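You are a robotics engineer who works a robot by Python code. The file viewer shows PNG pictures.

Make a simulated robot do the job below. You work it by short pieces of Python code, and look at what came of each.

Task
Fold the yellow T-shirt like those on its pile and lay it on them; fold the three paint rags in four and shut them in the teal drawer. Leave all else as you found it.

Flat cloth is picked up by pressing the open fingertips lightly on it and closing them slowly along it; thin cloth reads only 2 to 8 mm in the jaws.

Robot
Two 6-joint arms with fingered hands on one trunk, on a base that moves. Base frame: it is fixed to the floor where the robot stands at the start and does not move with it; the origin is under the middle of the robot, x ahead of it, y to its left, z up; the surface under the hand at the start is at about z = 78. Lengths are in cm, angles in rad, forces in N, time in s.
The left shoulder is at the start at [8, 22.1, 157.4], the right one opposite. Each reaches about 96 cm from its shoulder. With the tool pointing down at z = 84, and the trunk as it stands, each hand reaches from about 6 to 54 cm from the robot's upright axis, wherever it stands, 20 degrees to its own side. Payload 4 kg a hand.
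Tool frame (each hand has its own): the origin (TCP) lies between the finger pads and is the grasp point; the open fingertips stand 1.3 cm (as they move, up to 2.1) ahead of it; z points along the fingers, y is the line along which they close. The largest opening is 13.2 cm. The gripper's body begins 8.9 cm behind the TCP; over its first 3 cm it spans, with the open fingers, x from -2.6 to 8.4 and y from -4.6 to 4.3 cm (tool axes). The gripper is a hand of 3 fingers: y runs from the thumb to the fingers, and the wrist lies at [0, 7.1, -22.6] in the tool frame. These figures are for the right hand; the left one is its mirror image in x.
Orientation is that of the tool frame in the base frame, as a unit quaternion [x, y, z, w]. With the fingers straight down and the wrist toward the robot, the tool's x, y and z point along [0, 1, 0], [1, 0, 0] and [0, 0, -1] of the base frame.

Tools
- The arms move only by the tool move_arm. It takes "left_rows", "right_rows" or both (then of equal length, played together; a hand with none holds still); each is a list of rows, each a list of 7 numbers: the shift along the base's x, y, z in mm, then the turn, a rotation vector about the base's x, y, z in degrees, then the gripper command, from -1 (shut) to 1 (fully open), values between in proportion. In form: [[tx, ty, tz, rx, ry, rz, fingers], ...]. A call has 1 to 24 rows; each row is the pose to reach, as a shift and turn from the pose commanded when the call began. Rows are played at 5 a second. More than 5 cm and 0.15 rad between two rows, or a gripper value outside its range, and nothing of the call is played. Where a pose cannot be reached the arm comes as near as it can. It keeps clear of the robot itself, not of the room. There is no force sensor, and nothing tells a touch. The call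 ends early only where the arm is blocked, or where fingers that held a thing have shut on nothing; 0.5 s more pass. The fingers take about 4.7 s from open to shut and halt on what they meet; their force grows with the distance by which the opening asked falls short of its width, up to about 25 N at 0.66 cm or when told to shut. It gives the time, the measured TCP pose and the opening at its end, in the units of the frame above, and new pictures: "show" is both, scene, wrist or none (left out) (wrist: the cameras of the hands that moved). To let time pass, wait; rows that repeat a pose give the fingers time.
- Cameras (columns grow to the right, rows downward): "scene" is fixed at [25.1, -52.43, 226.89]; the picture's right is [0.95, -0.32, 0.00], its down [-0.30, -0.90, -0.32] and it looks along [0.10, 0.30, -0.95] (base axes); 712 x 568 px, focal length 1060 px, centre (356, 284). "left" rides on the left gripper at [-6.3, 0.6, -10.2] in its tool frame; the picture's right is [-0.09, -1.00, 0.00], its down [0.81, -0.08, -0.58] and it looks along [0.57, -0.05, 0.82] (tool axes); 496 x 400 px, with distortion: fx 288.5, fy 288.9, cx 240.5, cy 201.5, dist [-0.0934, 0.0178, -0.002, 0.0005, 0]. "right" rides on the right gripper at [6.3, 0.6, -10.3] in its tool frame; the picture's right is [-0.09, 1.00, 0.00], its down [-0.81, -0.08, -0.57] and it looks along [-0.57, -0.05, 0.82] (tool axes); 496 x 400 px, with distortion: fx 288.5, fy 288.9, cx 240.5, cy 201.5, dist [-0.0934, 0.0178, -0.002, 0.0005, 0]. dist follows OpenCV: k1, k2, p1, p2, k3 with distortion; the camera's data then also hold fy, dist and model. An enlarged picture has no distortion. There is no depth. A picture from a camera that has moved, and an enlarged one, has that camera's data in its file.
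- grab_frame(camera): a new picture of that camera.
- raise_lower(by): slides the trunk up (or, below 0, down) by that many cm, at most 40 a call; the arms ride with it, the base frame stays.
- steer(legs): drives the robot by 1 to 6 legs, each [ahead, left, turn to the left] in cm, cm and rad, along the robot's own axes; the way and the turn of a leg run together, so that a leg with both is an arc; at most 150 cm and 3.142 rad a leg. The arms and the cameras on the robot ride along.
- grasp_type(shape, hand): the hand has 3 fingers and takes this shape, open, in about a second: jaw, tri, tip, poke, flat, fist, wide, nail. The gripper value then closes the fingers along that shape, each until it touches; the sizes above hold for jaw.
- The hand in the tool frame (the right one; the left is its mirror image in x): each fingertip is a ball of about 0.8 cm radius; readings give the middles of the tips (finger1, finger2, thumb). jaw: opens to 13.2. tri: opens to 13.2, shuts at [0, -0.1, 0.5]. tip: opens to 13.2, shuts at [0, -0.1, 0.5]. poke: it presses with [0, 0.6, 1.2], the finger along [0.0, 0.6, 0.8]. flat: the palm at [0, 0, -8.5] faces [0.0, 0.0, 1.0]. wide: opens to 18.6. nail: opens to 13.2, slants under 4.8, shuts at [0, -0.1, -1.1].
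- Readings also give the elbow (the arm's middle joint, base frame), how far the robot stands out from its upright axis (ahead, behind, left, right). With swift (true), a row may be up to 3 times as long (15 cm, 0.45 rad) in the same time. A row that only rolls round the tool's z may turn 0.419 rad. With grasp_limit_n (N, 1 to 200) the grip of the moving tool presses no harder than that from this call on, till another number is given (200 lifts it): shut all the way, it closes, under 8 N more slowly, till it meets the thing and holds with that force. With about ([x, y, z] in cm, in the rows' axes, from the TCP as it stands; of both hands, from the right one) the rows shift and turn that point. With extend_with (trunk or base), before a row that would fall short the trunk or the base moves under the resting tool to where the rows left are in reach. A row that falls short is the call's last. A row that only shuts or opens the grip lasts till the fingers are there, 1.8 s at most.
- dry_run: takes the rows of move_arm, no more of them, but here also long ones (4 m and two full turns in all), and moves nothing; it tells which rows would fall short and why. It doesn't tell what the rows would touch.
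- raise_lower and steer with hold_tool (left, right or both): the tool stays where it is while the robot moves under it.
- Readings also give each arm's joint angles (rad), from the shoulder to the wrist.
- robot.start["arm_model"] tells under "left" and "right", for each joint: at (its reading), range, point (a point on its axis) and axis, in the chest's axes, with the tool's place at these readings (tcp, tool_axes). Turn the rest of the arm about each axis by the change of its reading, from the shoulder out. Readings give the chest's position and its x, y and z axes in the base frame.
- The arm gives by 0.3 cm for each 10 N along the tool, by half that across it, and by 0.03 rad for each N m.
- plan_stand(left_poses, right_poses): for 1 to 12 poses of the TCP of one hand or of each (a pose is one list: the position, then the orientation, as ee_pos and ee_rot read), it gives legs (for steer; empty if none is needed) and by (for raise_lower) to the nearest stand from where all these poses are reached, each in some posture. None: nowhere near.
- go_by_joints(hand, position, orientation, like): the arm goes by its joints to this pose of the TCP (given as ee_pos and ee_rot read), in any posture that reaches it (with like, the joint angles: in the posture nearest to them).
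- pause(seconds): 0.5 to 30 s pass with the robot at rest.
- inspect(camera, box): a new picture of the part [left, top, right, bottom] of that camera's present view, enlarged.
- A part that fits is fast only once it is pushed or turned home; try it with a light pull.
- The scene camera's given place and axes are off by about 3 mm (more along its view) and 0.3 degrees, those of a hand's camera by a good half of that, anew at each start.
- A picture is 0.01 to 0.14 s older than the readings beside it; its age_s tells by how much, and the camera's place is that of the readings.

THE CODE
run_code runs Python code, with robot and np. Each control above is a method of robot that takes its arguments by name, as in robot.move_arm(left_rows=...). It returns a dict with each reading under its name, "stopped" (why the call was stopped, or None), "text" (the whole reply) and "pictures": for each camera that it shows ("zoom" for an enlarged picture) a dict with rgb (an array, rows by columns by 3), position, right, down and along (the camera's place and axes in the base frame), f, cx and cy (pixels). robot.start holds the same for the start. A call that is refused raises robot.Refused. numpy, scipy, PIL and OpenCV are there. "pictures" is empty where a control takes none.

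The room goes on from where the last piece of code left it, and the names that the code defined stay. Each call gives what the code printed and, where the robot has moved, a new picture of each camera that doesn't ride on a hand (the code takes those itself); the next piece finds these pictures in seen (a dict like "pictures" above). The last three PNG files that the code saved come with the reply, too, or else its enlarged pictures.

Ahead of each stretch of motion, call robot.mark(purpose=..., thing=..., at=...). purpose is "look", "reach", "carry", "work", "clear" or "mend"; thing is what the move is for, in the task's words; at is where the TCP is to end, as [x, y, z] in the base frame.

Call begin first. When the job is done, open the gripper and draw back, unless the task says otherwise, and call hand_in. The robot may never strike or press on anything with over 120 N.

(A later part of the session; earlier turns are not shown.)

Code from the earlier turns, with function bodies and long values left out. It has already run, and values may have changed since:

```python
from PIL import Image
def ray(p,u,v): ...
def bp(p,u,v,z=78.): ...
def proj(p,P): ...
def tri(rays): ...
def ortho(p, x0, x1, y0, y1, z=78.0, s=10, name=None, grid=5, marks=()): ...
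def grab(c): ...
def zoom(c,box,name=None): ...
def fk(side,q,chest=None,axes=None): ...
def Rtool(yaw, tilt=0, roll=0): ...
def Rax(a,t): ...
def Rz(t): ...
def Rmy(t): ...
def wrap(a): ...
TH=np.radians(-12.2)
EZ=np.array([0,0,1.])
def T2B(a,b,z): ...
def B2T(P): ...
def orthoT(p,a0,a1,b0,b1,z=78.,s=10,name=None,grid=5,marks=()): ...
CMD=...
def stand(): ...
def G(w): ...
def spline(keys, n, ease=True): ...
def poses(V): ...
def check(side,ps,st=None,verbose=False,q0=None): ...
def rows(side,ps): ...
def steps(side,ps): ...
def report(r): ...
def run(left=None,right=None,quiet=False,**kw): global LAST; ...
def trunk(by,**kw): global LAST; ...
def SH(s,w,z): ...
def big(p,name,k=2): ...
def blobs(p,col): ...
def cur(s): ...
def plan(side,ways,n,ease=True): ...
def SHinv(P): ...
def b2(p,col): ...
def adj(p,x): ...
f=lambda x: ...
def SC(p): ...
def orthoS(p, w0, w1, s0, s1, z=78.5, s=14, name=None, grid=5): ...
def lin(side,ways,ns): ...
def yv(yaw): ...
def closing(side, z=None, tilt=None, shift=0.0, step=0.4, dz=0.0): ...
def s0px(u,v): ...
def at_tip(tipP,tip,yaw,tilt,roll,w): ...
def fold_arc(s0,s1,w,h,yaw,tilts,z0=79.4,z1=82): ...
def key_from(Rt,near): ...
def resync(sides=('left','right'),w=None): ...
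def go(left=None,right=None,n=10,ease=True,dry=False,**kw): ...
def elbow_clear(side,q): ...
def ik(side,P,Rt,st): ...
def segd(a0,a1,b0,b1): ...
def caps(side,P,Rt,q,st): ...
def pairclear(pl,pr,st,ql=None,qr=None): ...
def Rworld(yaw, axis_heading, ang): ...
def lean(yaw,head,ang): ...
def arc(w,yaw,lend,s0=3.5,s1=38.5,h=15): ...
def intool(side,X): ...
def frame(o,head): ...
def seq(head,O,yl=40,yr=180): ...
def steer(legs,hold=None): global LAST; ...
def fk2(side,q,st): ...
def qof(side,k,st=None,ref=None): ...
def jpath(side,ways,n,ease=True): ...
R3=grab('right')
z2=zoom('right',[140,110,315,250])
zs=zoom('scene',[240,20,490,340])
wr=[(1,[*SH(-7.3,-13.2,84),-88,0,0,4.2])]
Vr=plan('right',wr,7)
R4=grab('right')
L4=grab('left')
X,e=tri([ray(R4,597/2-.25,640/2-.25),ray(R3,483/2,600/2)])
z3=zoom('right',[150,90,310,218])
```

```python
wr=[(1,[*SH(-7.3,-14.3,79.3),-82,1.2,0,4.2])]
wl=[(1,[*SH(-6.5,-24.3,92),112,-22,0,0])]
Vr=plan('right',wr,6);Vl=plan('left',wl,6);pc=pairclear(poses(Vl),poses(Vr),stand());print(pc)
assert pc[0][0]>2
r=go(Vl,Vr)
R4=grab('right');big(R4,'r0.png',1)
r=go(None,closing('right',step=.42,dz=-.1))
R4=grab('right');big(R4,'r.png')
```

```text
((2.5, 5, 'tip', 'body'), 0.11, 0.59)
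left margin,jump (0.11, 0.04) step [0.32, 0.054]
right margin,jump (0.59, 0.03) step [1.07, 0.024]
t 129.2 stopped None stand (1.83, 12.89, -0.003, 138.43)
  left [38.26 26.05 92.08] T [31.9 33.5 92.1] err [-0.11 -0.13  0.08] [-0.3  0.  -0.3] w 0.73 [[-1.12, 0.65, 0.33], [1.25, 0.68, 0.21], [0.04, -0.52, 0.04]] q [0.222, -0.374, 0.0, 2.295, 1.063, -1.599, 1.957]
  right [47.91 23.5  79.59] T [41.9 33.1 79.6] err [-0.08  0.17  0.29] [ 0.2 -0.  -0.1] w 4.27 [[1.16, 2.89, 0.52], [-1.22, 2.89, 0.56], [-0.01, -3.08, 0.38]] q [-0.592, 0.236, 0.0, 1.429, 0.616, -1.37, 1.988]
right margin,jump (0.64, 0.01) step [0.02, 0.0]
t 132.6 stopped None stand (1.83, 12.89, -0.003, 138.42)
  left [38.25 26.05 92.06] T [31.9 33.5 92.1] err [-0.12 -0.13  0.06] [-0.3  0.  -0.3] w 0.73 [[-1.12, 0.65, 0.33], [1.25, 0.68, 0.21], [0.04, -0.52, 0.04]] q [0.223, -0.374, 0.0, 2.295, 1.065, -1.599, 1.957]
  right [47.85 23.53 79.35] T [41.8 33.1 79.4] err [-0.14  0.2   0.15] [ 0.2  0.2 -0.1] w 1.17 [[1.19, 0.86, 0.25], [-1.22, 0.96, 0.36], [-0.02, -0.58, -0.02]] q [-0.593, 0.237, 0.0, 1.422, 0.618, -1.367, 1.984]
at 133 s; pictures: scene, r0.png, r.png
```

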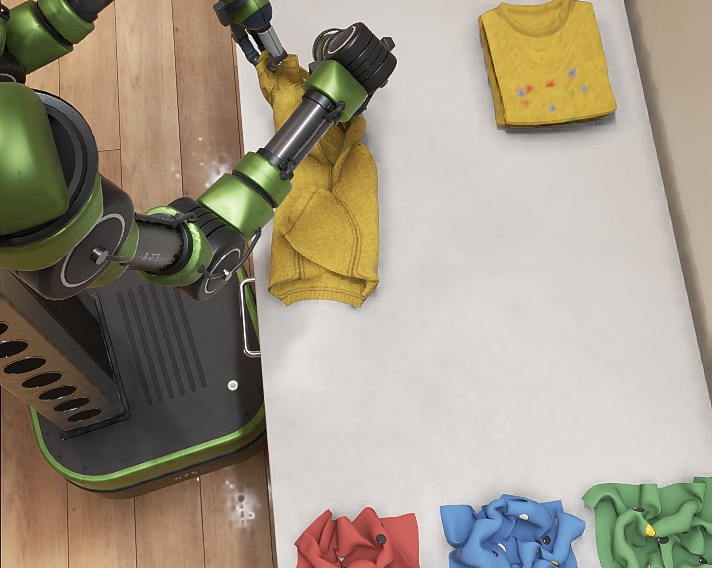

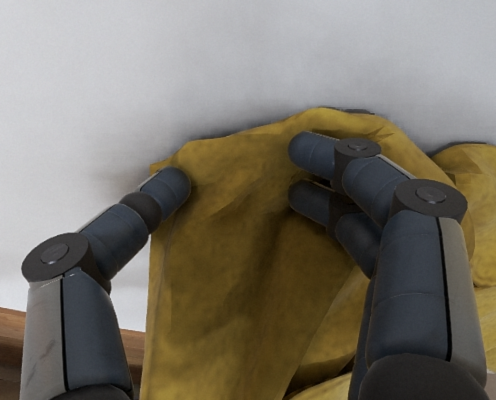

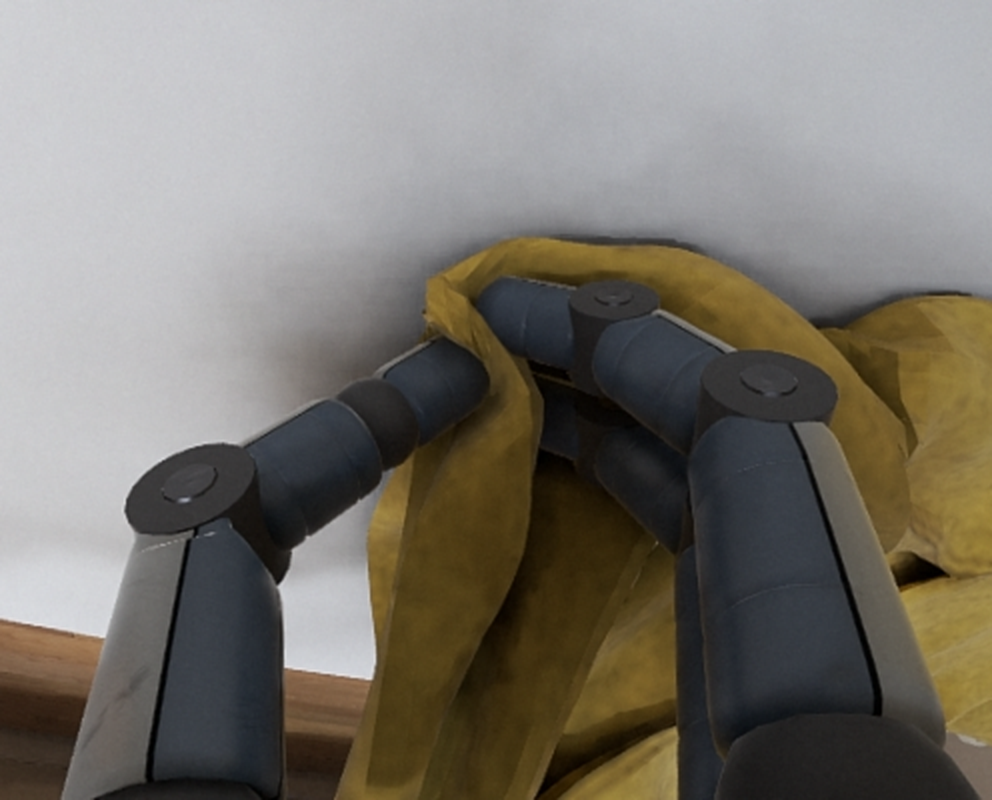

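```python
O3=SH(8,-23.7,0)
for hd in(69,63,58):
  for yl in (40,30):print(hd,yl,pairclear(*seq(hd,O3,yl),stand()))
res=[]
for a_ in(-6,-3,0,4):
  for b_ in(2,8,13):
    for h_ in(0,12,24):
        st=(*T2B(a_,b_,0)[:2],TH+np.radians(h_),138.4)
        o=pairclear(*seq(69,O3),st)
        if o[0]!='unreach':res.append((min(o[0][0]/10,o[1],o[2]),(a_,b_,h_),o))
res.sort(key=lambda x:-x[0])
for x in res[:6]:print(x)
wl=[(.5,[*SH(-11,-22,88.5),108,-22,0,0]),(1,[*SH(-15,-21.5,82.5),100,-22,0,0])]
wr=[(.5,[*SH(-9.5,-4,88),-100,0,0,0]),(1,[*SH(-12,-3.5,86),-105,0,0,0])]
V=go(wl,wr,n=14,dry=True);print(pairclear(poses(V['left']),poses(V['right']),stand()))
```

```text
69 40 ((1.5, 4, 'body', 'fore'), 0.0, 0.14)
69 30 ((1.2, 4, 'cam', 'body'), 0.15, 0.14)
63 40 ((2.1, 4, 'body', 'fore'), 0.08, 0.12)
63 30 ((1.2, 4, 'cam', 'body'), 0.1, 0.12)
58 40 ((2.4, 6, 'cam', 'body'), 0.15, 0.0)
58 30 ((1.2, 4, 'cam', 'body'), 0.07, 0.0)
(0.18, (-6, 2, 24), ((2.4, 6, 'cam', 'body'), 0.18, 0.24))
(0.18, (-6, 8, 12), ((2.4, 6, 'cam', 'body'), 0.18, 0.21))
(0.17, (-6, 8, 24), ((2.1, 4, 'body', 'fore'), 0.24, 0.17))
(0.14, (-3, 2, 24), ((2.4, 6, 'cam', 'body'), 0.14, 0.2))
(0.14, (-3, 8, 24), ((2.2, 4, 'body', 'fore'), 0.21, 0.14))
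(0.13, (-3, 8, 12), ((2.4, 6, 'cam', 'body'), 0.13, 0.21))
left margin,jump (0.12, 0.05) step [1.3, 0.027]
right margin,jump (0.6, 0.05) step [3.13, 0.065]
ok
((3.0, 0, 'tip', 'body'), 0.12, 0.6)
at 137 s; pictures: scene
```

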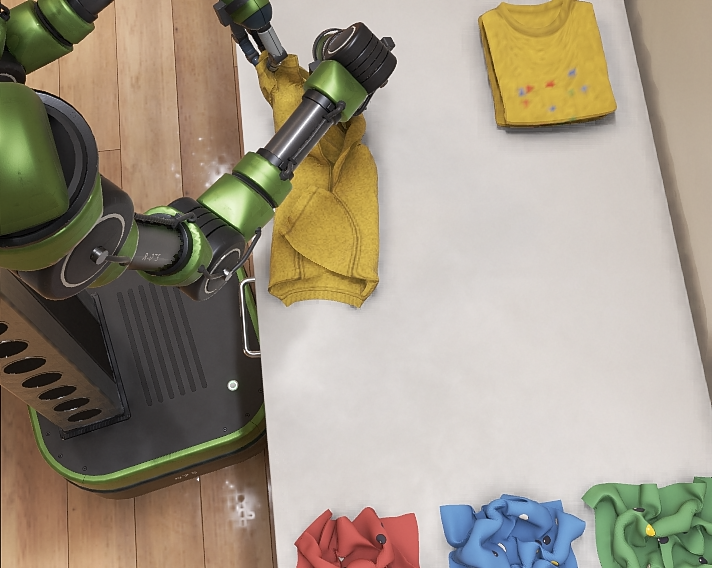

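```python
robot.mark(purpose='mend',thing='yellow T-shirt',at=[float(x) for x in SH(-15,-21.5,82.5)])
r=go(wl,wr,n=14)
L4=grab('left');big(L4,'l.png');R4=grab('right');big(R4,'r.png')
zs=zoom('scene',[240,0,500,330]);orthoS(SC(zs),-30,5,-22,30,z=79,s=18,name='o.png');
```

```text
left margin,jump (0.12, 0.05) step [1.3, 0.027]
right margin,jump (0.6, 0.05) step [3.13, 0.065]
t 140.4 stopped None stand (1.83, 12.89, -0.003, 138.41)
  left [43.95 32.97 82.55] T [36.  41.5 82.6] err [-0.09 -0.13  0.05] [-0.5  0.  -0.1] w 0.73 [[-1.12, 0.65, 0.33], [1.25, 0.68, 0.21], [0.04, -0.52, 0.04]] q [0.391, -0.117, 0.0, 1.801, 1.1, -1.813, 1.571]
  right [59.58 24.06 86.05] T [53.1 36.1 86. ] err [-0.17  0.23  0.05] [ 0.1  0.1 -0.1] w 0.99 [[1.19, 0.86, 0.25], [-1.14, 0.87, 0.45], [-0.02, -0.58, -0.02]] q [-0.504, 0.464, 0.0, 1.278, 0.511, -1.257, 2.299]
at 140 s; pictures: scene, l.png, r.png, o.png
```

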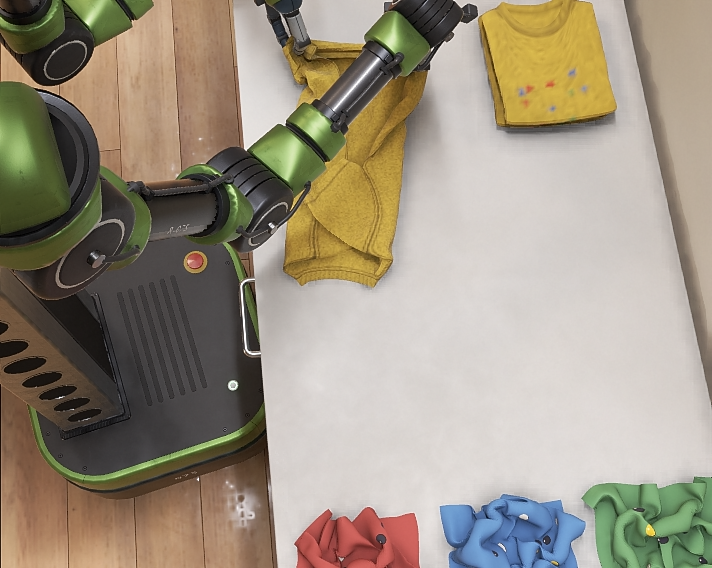

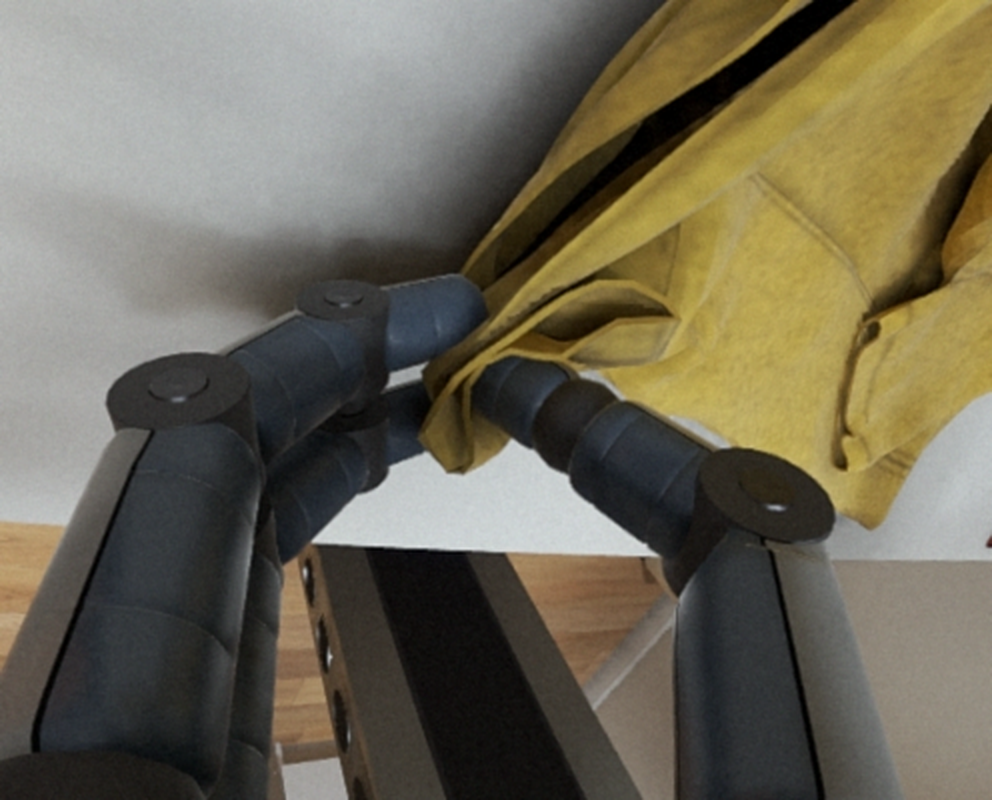

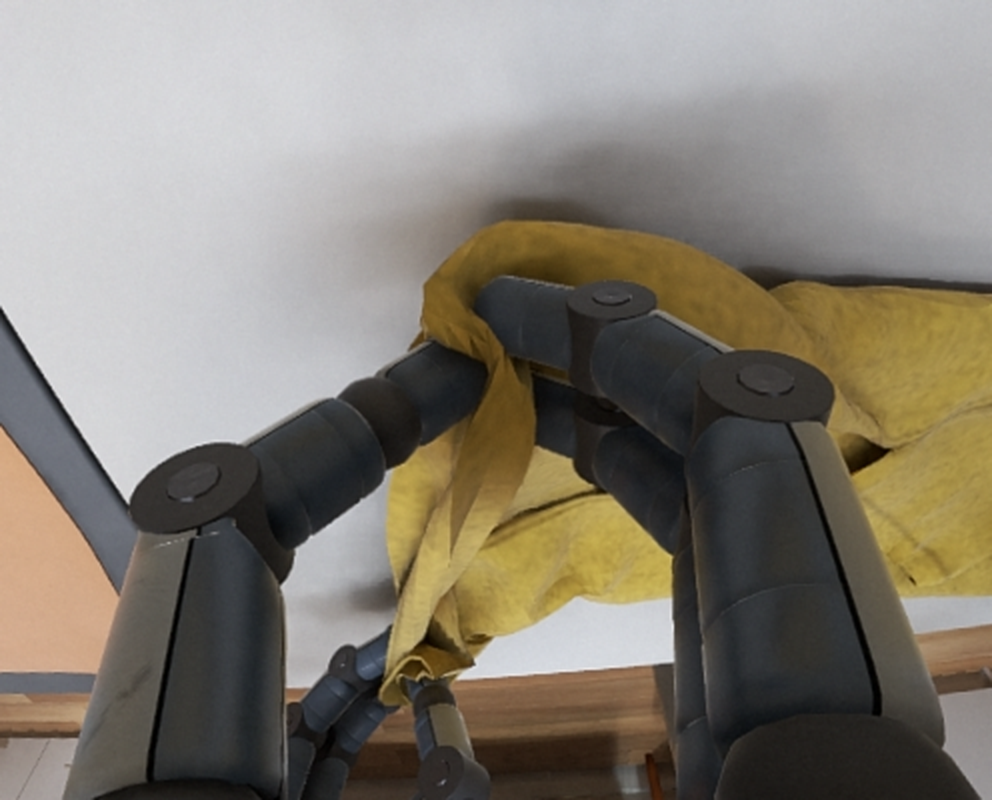

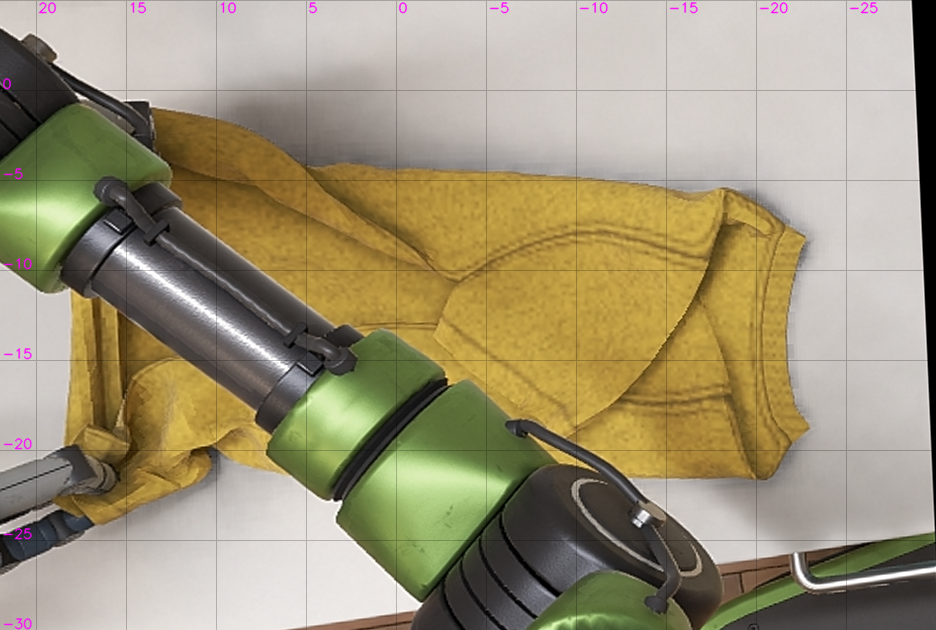

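```python
for yl,tl in((105,-22),(115,-25),(120,-30)):
    wl=[(.45,[*SH(-18.3,-19.6,81.6),yl,tl,0,0]),(1,[*SH(-18.6,-19.3,81.2),yl,tl,0,0])]
    wr=[(.45,[*SH(-16.3,-4.3,84.5),-108,0,0,0]),(.75,[*SH(-17.2,-8.2,84),-110,0,0,0]),(1,[*SH(-17.6,-10.3,81.8),-111,0,0,0])]
    V=go(wl,wr,n=14,dry=True);print(pairclear(poses(V['left']),poses(V['right']),stand()))
```

```text
left margin,jump (0.2, 0.02) step [0.95, 0.022]
right margin,jump (0.5, 0.04) step [1.37, 0.01]
ok
((3.5, 13, 'body', 'body'), 0.2, 0.5)
left margin,jump (0.21, 0.05) step [0.95, 0.068]
right margin,jump (0.5, 0.04) step [1.37, 0.01]
ok
((3.7, 13, 'tip', 'tip'), 0.21, 0.5)
left margin,jump (0.21, 0.06) step [0.95, 0.096]
right margin,jump (0.5, 0.04) step [1.37, 0.01]
ok
((3.7, 13, 'tip', 'tip'), 0.21, 0.5)
at 140 s; pictures: scene
```

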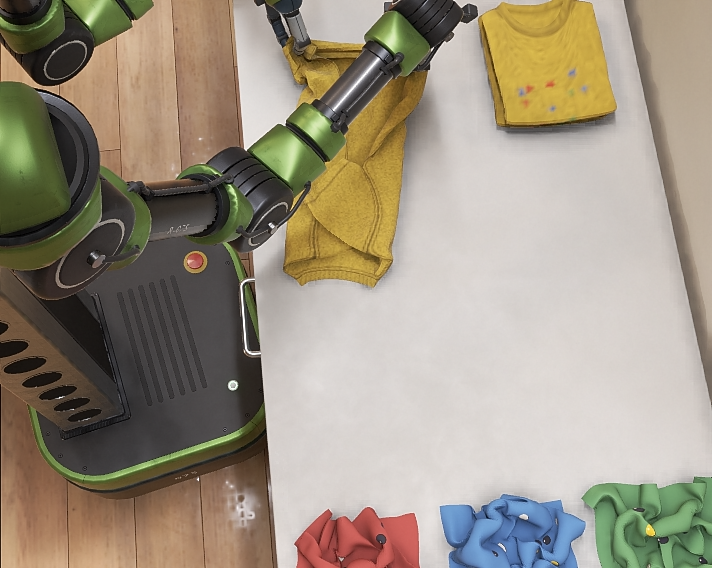

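```python
wl=[(.4,[*SH(-18.3,-19.8,81.4),108,-25,0,0]),(1,[*SH(-18.7,-19.5,81.0),112,-25,0,0])]
wr=[(.4,[*SH(-16,-2.8,83.8),-108,0,0,0]),(.72,[*SH(-17.2,-7,84.2),-110,0,0,0]),(1,[*SH(-17.6,-10.3,82),-111,0,0,0])]
r=go(wl,wr,n=14)
L4=grab('left');big(L4,'l.png');R4=grab('right');big(R4,'r.png')
zs=zoom('scene',[240,0,500,330]);orthoS(SC(zs),-30,5,-26,26,z=79,s=18,name='o.png');
```

```text
left margin,jump (0.2, 0.03) step [1.03, 0.037]
right margin,jump (0.5, 0.06) step [1.37, 0.011]
t 144.4 stopped None stand (1.83, 12.89, -0.003, 138.41)
  left [47.17 35.63 81.03] T [38.6 44.8 81. ] err [-0.07 -0.21  0.03] [-0.2 -0.  -0.1] w 0.73 [[-1.12, 0.65, 0.33], [1.25, 0.68, 0.21], [0.04, -0.52, 0.04]] q [0.463, -0.089, 0.0, 1.707, 1.14, -1.662, 1.581]
  right [55.31 31.65 82.07] T [47.4 42.6 82.1] err [-0.12  0.15  0.07] [-0.2  0.   0.1] w 0.99 [[1.19, 0.86, 0.25], [-1.14, 0.87, 0.45], [-0.02, -0.58, -0.02]] q [-0.675, 0.475, 0.0, 1.148, 0.389, -1.033, 2.508]
at 145 s; pictures: scene, l.png, r.png, o.png
```

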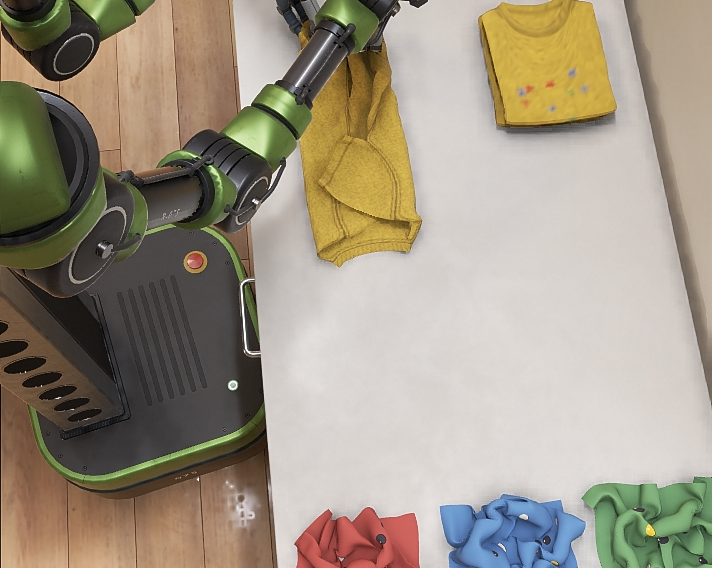

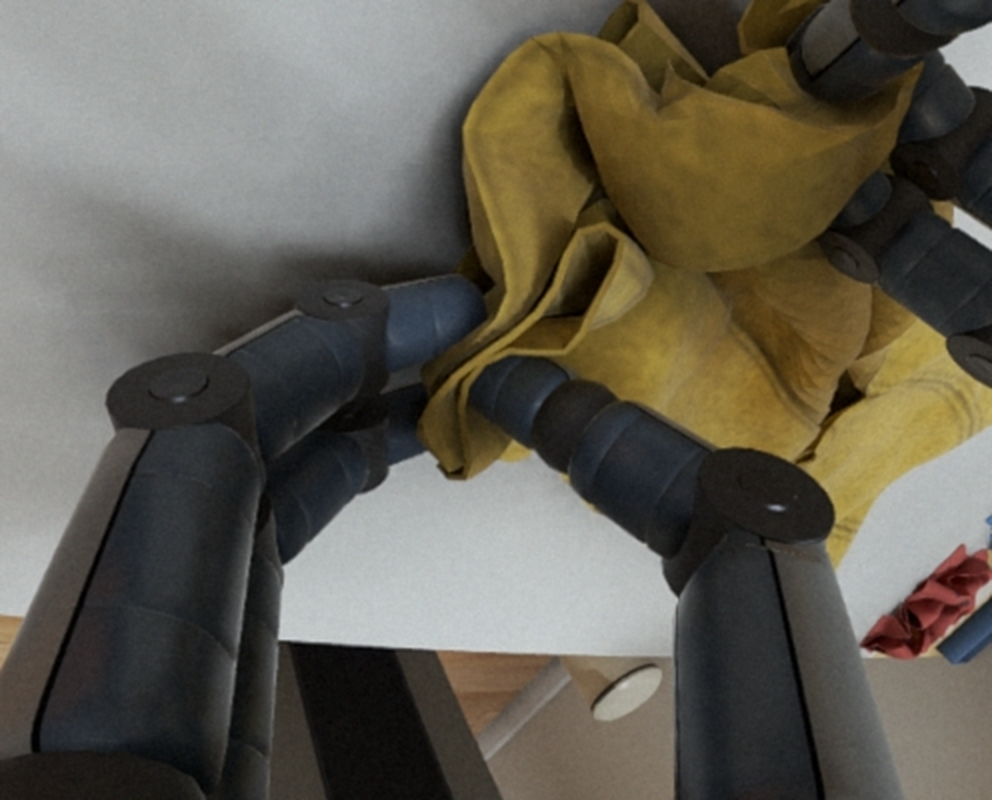

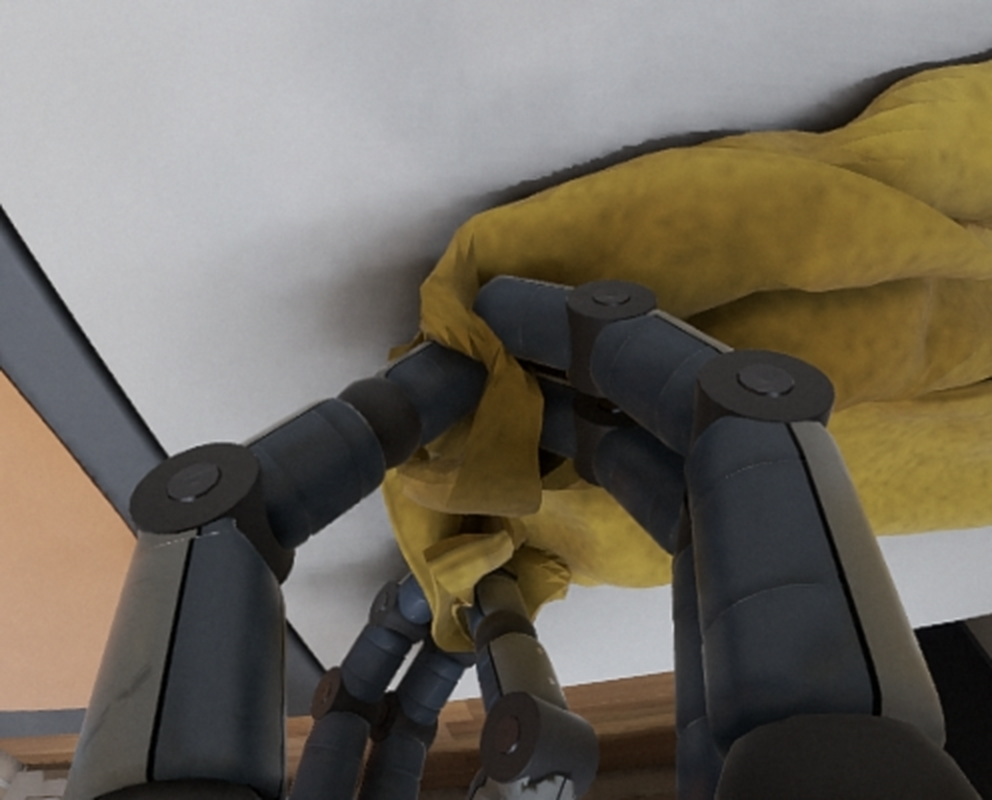

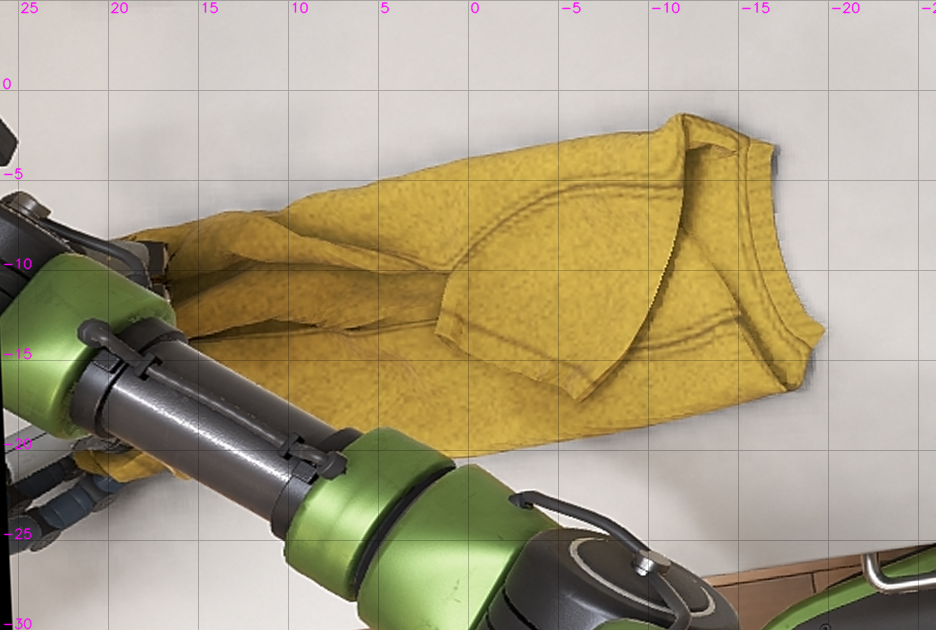

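```python
z1=zoom('scene',[270,0,450,144],'z1.png')
```

```text
at 145 s; pictures: z1.png
```

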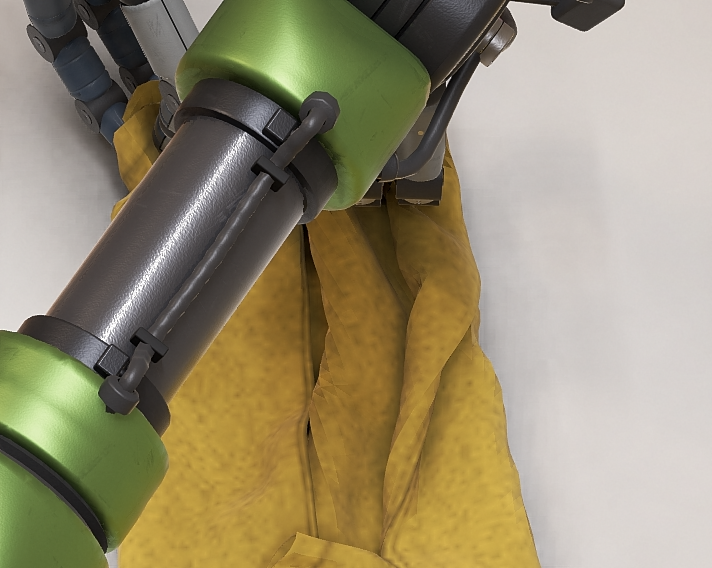

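```python
wl=[(1,[*SH(-20.3,-22,80.6),112,-32,0,0])]
wr=[(.5,[*SH(-16.8,-6.5,84.3),-108,0,0,0]),(1,[*SH(-16,-2.6,83.5),-103,0,0,0])]
r=go(wl,wr,n=10)
L4=grab('left');big(L4,'l.png');R4=grab('right');big(R4,'r.png')
zs=zoom('scene',[240,0,500,330]);orthoS(SC(zs),-30,5,-26,26,z=79,s=18,name='o.png');
```

```text
left margin,jump (0.23, 0.02) step [0.37, 0.015]
right margin,jump (0.5, 0.05) step [1.21, 0.023]
t 147.1 stopped None stand (1.83, 12.89, -0.003, 138.41)
  left [45.52 37.99 80.66] T [36.5 46.8 80.7] err [ 0.04 -0.24  0.06] [-0.3  0.1 -0.2] w 0.7 [[-1.12, 0.65, 0.33], [1.25, 0.68, 0.21], [0.04, -0.52, 0.04]] q [0.602, -0.08, 0.0, 1.627, 1.25, -1.772, 1.48]
  right [61.77 27.45 83.51] T [54.6 39.9 83.5] err [-0.26  0.22  0.01] [0.  0.1 0. ] w 0.99 [[1.19, 0.86, 0.25], [-1.14, 0.87, 0.45], [-0.02, -0.58, -0.02]] q [-0.536, 0.592, 0.0, 0.997, 0.545, -1.126, 2.208]
at 147 s; pictures: scene, l.png, r.png, o.png
```

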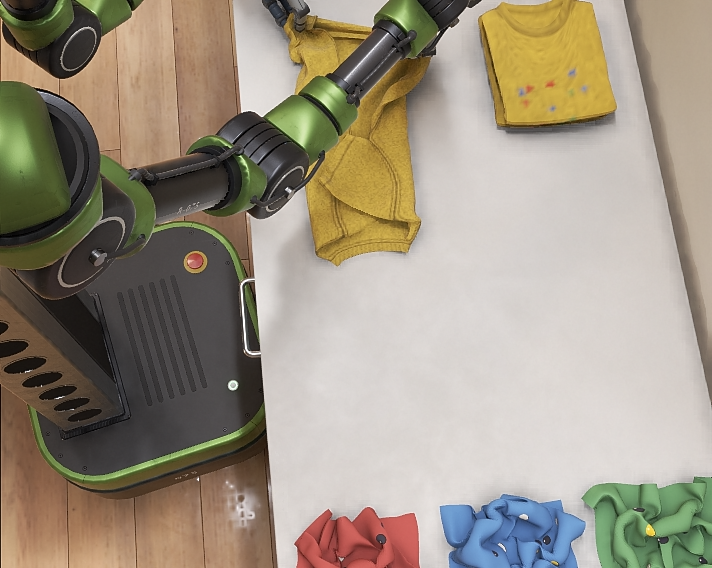

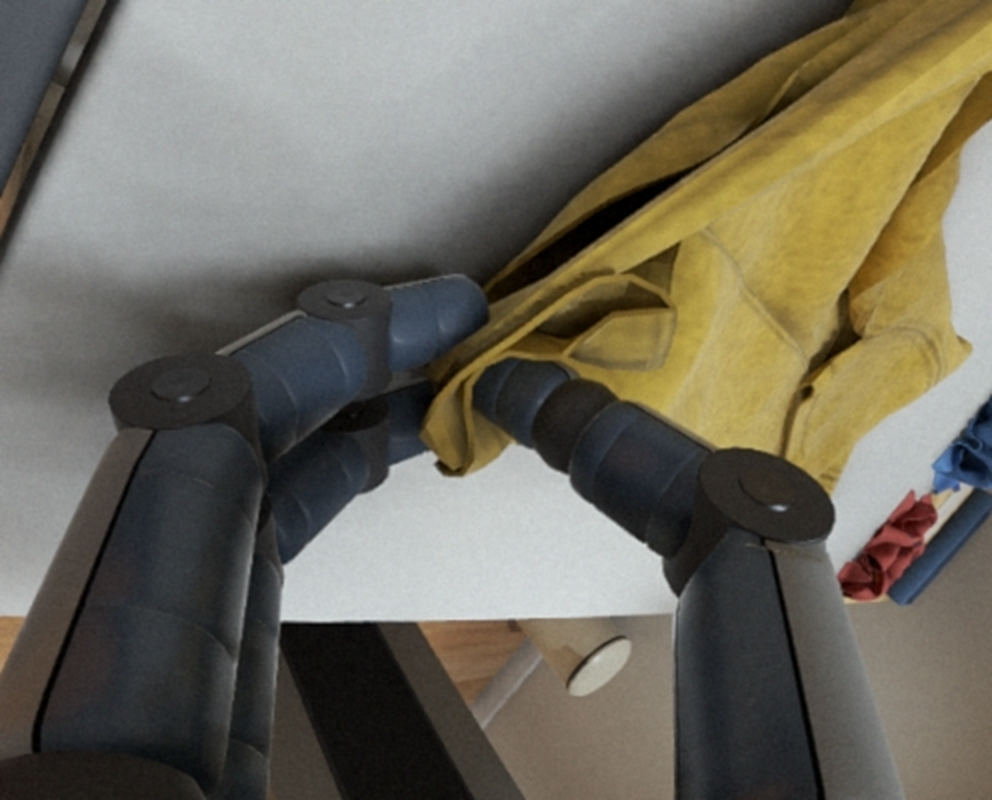

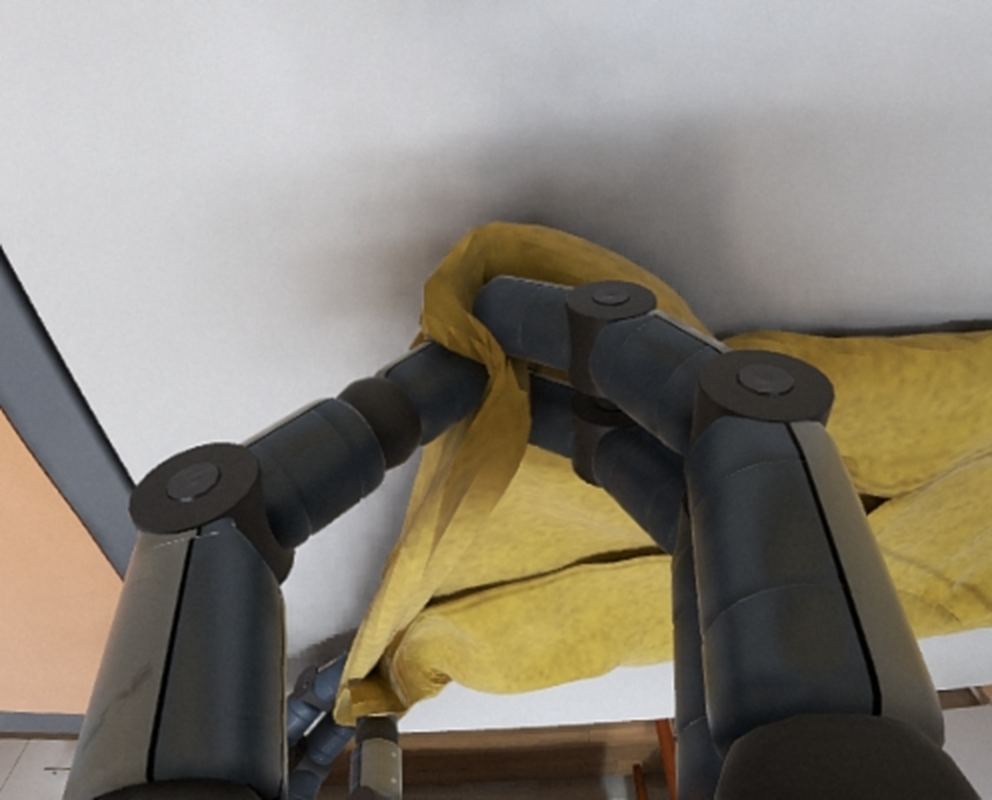

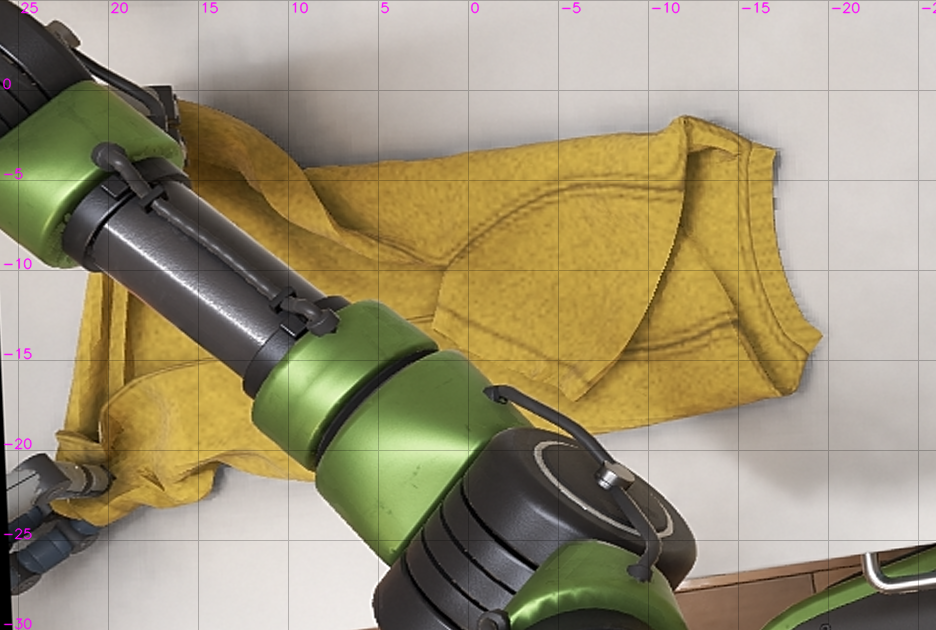

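```python
Vl1=lin('left',[[*SH(-22,-22.6,80.6),110,-32,0,0],[*SH(-22.6,-22.8,81),110,-32,0,2.8],[*SH(-27,-24,82),108,-28,0,4],[*SH(-30,-23,87),105,-18,0,4.2]],[3,5,3,3])
print(check('left',poses(Vl1))[:2])
wr=[(.35,[*SH(-17,-5.6,84.6),*lean(-101,-10,22),0]),(.7,[*SH(-17.2,-9.5,84),*lean(-100,-10,46),0]),(1,[*SH(-17.3,-12.3,82),*lean(-100,-10,62),0])]
Vr=plan('right',wr,14);print(check('right',poses(Vr)),steps('right',poses(Vr)),pairclear(poses(Vl1[-1:])*14,poses(Vr),stand()))
```

```text
(-0.01, 0.05)
(-0.11, 0.23, array([-1.0294059 ,  0.19238219,  0.        ,  1.20484858, -1.08879985,
       -0.4702801 ,  3.10920158])) (np.float64(0.99), 0.104) ((6.2, 13, 'tip', 'f2'), -0.01, -0.11)
at 147 s; pictures: none, as the robot has not moved
```

```python
Vl1=lin('left',[[*SH(-22,-22.6,80.6),112,-32,0,0],[*SH(-22.6,-22.8,81),112,-32,0,2.8],[*SH(-26.5,-24.5,82),114,-26,0,4],[*SH(-29,-24,86.5),116,-16,0,4.2]],[3,5,3,3])
print(check('left',poses(Vl1))[:2])
for y,h,a in((-92,-8,55),(-88,-5,58),(-85,0,60),(-95,-15,55)):
    wr=[(.35,[*SH(-17,-5.6,84.6),*lean(-101,h,20),0]),(.7,[*SH(-17.2,-9.5,84),*lean((y-101)/2,h,.73*a),0]),(1,[*SH(-17.3,-12.3,82),*lean(y,h,a),0])]
    Vr=plan('right',wr,14);print(y,h,a,check('right',poses(Vr)),pairclear(poses(Vl1[-1:])*14,poses(Vr),stand()))
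```

```text
(0.13, 0.06)
-92 -8 55 (0.45, 0.13, array([-0.97997939,  0.17940324,  0.        ,  1.31036476, -0.5337502 ,
       -0.51862397,  2.54830548])) ((5.8, 13, 'tip', 'f2'), 0.13, 0.45)
-88 -5 58 (0.54, 0.14, array([-0.97501944,  0.15651443,  0.        ,  1.31461181, -0.52081827,
       -0.46148437,  2.46683428])) ((6.1, 13, 'tip', 'f2'), 0.13, 0.54)
-85 0 60 (0.57, 0.14, array([-0.95271243,  0.12194797,  0.        ,  1.33253652, -0.42517274,
       -0.36651245,  2.33717398])) ((6.5, 13, 'tip', 'f2'), 0.13, 0.57)
-95 -15 55 (0.33, 0.13, array([-1.01018879,  0.23318332,  0.        ,  1.25014454, -0.65191388,
       -0.62108452,  2.67464798])) ((4.9, 11, 'f2', 'body'), 0.13, 0.33)
at 147 s; pictures: none, as the robot has not moved
```

```python
r=go(Vl1,None,quiet=True)
y,h,a=-90,-7,58
wr=[(.35,[*SH(-17,-5.6,84.6),*lean(-101,h,20),0]),(.7,[*SH(-17.2,-9.5,84),*lean((y-101)/2,h,.73*a),0]),(1,[*SH(-17.3,-12,82),*lean(y,h,a),0])]
r=go(None,wr,n=14)
L4=grab('left');big(L4,'l.png');R4=grab('right');big(R4,'r.png')
zs=zoom('scene',[240,0,500,330]);orthoS(SC(zs),-30,5,-26,26,z=79,s=18,name='o.png');
```

```text
left margin,jump (0.13, 0.06) step [1.72, 0.059]
right margin,jump (0.45, 0.14) step [1.0, 0.1]
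t 153.6 stopped None stand (1.83, 12.89, -0.003, 138.41)
  left [46.7  46.89 86.51] T [35.7 55.7 86.5] err [-0.05 -0.18  0.01] [-0.5  0.   0. ] w 4.16 [[-1.13, 2.88, 0.47], [1.2, 2.87, 0.56], [0.0, -3.08, 0.38]] q [0.654, 0.031, 0.0, 1.803, 1.028, -1.878, 1.691]
  right [53.57 31.95 82.13] T [45.6 42.5 82.1] err [-0.16  0.12  0.13] [0.1 0.1 0.2] w 0.95 [[1.19, 0.6, 0.27], [-1.14, 0.87, 0.45], [-0.02, -0.58, -0.02]] q [-0.983, 0.168, 0.0, 1.306, -0.572, -0.48, 2.534]
at 154 s; pictures: scene, l.png, r.png, o.png
```

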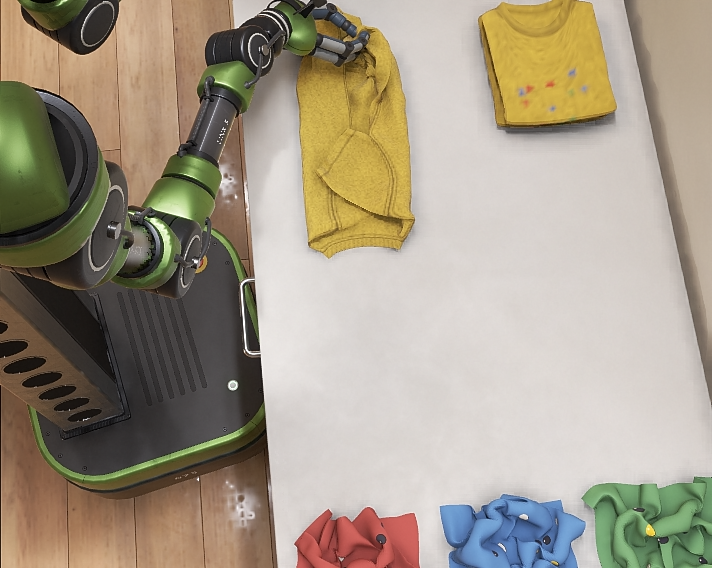

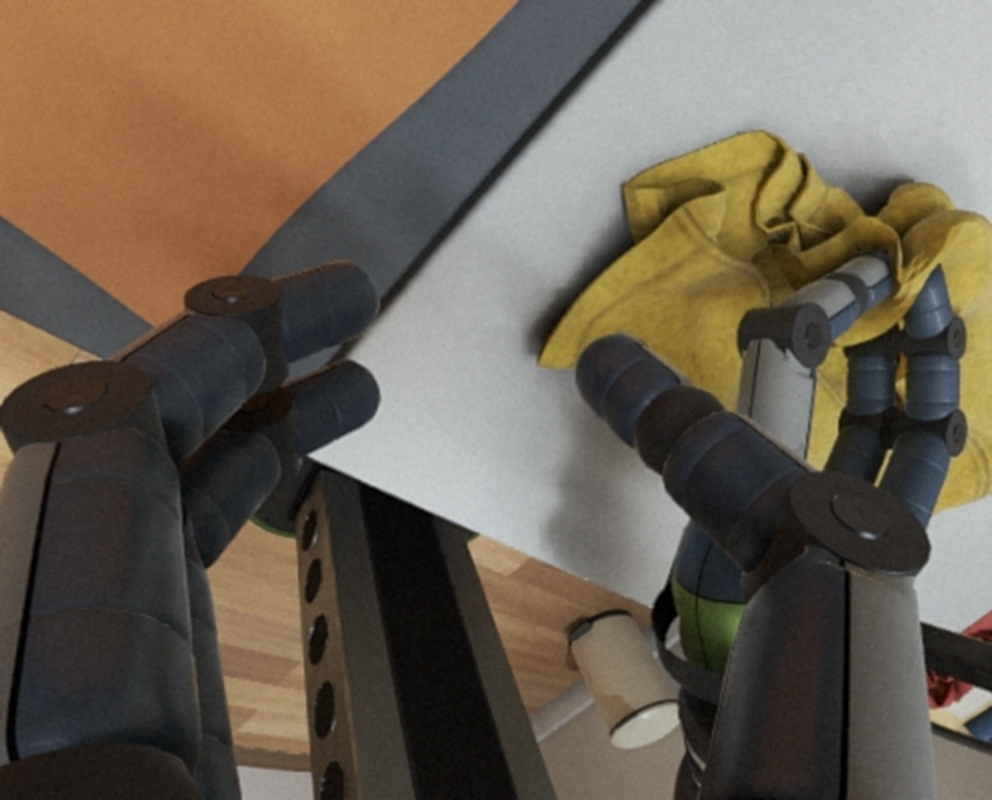

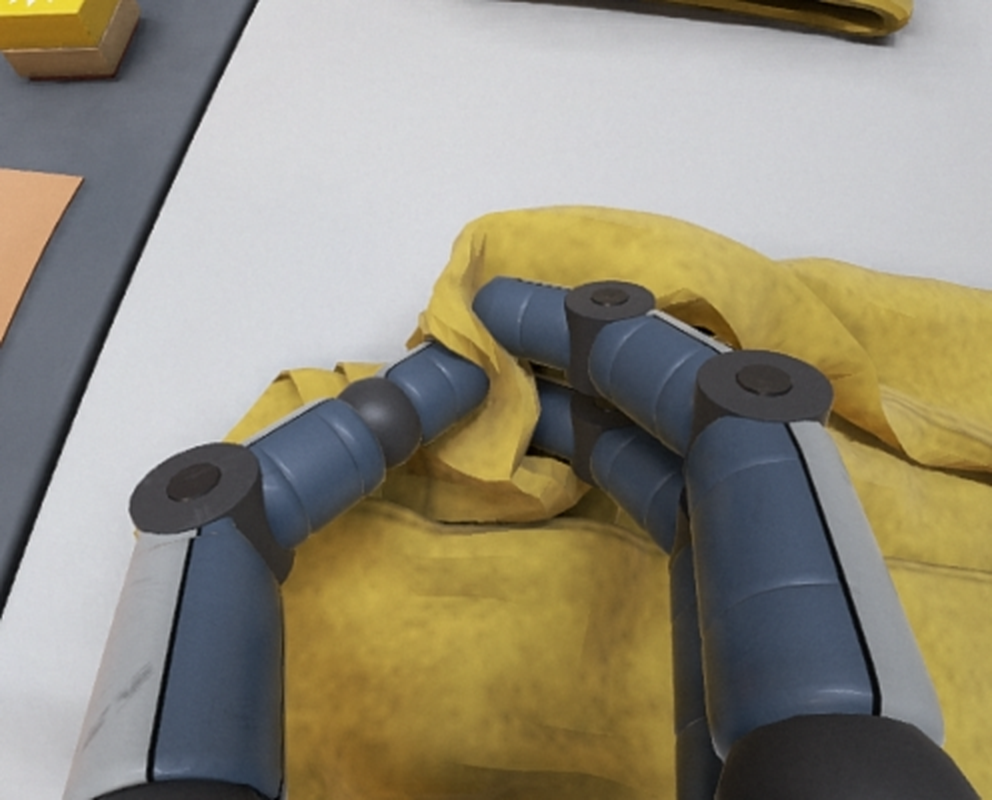

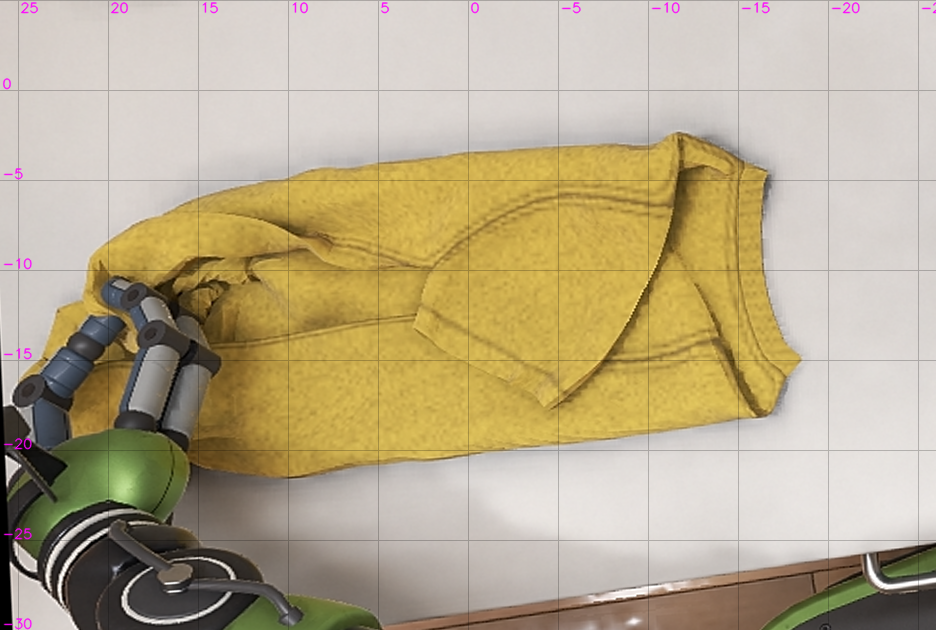

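```python
z2=zoom('left',[250,50,450,210]);Image.fromarray(z2['rgb']).resize((992,788),Image.LANCZOS).save('z2.png')
for uv in[(540,365),(636,243),(622,187),(765,132),(690,385),(960,505)]:print(uv,SHinv(bp(L4,uv[0]/2,uv[1]/2,78.8)),SHinv(bp(L4,uv[0]/2,uv[1]/2,79.8)))
orthoS(L4,-30,0,-32,0,z=78.9,s=25,name='o.png');
```

```text
(540, 365) [-21.58 -23.65  78.8 ] [-22.4  -23.57  79.8 ]
(636, 243) [-23.18 -18.19  78.8 ] [-23.91 -18.42  79.8 ]
(622, 187) [-25.34 -17.65  78.8 ] [-25.94 -17.91  79.8 ]
(765, 132) [-23.37 -12.44  78.8 ] [-24.09 -13.01  79.8 ]
(690, 385) [-15.25 -19.26  78.8 ] [-16.44 -19.43  79.8 ]
(960, 505) [16.42 -6.19 78.8 ] [13.41 -7.11 79.8 ]
at 154 s; pictures: z2.png, o.png
```

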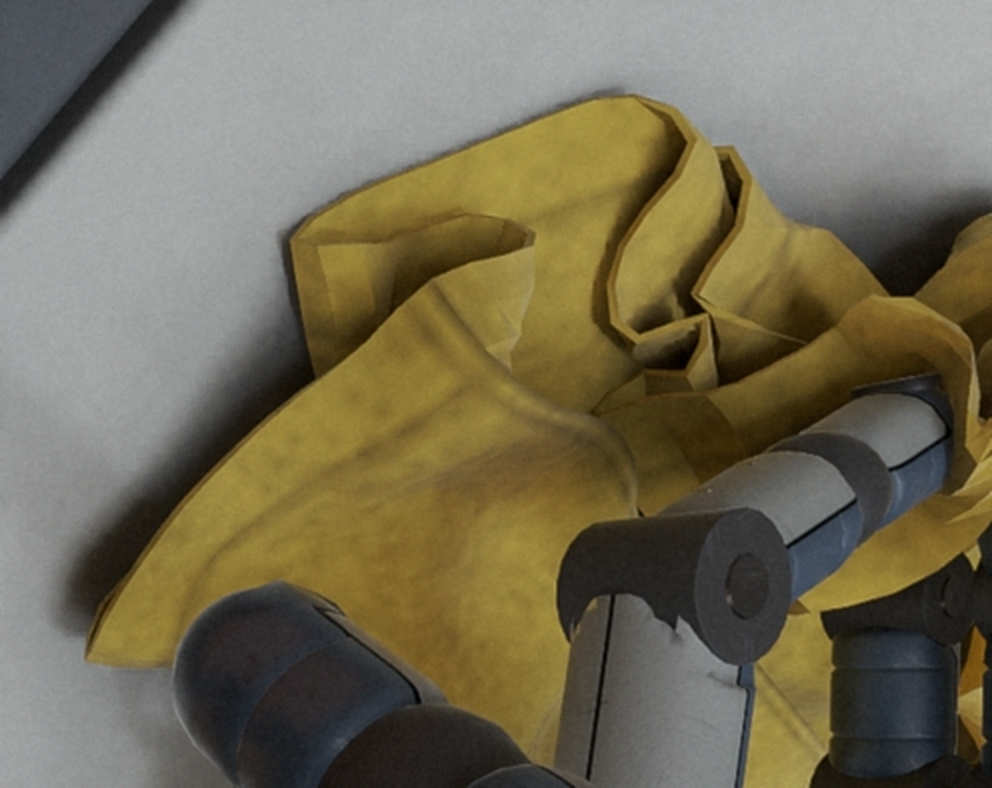

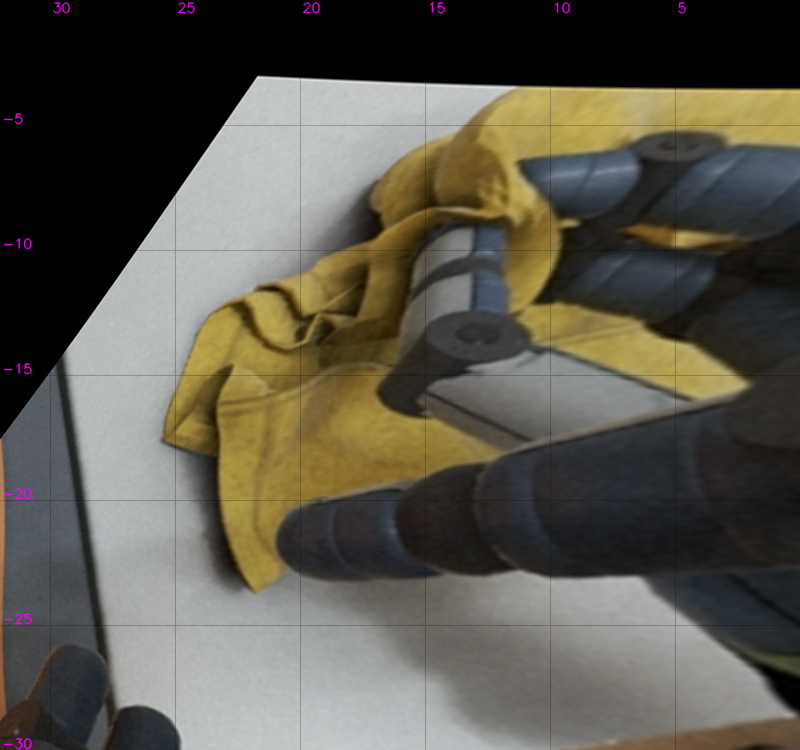

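```python
def P_(a,b,z):return T2B(a,b,z)
def mk(P,yaw,head=0,ang=0):return (np.array(P,float),Rworld(yaw,head,ang),0)
def hemhang(hd,c,yl,yr):
    # hd: heading of the collar after laying; c: hem middle at the end (table frame)
    u=yv(hd);v=yv(hd+90);C=T2B(*c,0);L=[];Rr=[]
    for d,z,ang in((40,123,35),(27,108,30),(13,94,30),(0,81,30)):
        L.append(mk(C+d*u+14*v+z*EZ,yl,hd,ang));Rr.append(mk(C+(d+2)*u-14*v+z*EZ,yr,hd,ang))
    return L,Rr
res=[]
for a_ in(-8,-4,-1):
  for b_ in(13,6,0):
    for cz in(138.4,148,157):
      for yl in(60,100,140):
       for yr in(-150,-130,-100):
        st=(*T2B(a_,b_,0)[:2],0,cz)
        o=pairclear(*hemhang(15,(37,-8),yl,yr),st)
        if o[0]!='unreach':res.append((min(o[0][0]/10,o[1],o[2]),(a_,b_,cz,yl,yr),o))
res.sort(key=lambda x:-x[0])
for x in res[:6]:print(x)
print([x for x in res if x[1][:2]==(-1,13)][:5])
```

```text
(0.5, (-8, 0, 148, 100, -100), ((16.9, 3, 'wr', 'up'), 0.5, 0.52))
(0.49, (-8, 0, 157, 100, -150), ((18.7, 0, 'f2', 'body'), 0.49, 0.57))
(0.49, (-8, 0, 157, 100, -130), ((18.7, 0, 'f2', 'body'), 0.49, 0.66))
(0.49, (-8, 0, 157, 100, -100), ((17.4, 0, 'f2', 'f2'), 0.49, 0.58))
(0.4, (-8, 0, 148, 100, -130), ((17.2, 3, 'wr', 'up'), 0.5, 0.4))
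(0.38, (-8, 13, 157, 60, -150), ((14.0, 3, 'wr', 'up'), 0.38, 0.51))
[(0.23, (-1, 13, 157, 60, -150), ((10.6, 3, 'wr', 'up'), 0.23, 0.58)), (0.23, (-1, 13, 157, 60, -130), ((11.4, 3, 'wr', 'up'), 0.23, 0.53)), (0.23, (-1, 13, 157, 60, -100), ((12.2, 3, 'wr', 'up'), 0.23, 0.38)), (0.17, (-1, 13, 157, 100, -150), ((11.6, 3, 'wr', 'up'), 0.17, 0.58)), (0.17, (-1, 13, 157, 100, -130), ((12.2, 2, 'wr', 'up'), 0.17, 0.53))]
at 154 s; pictures: none, as the robot has not moved
```

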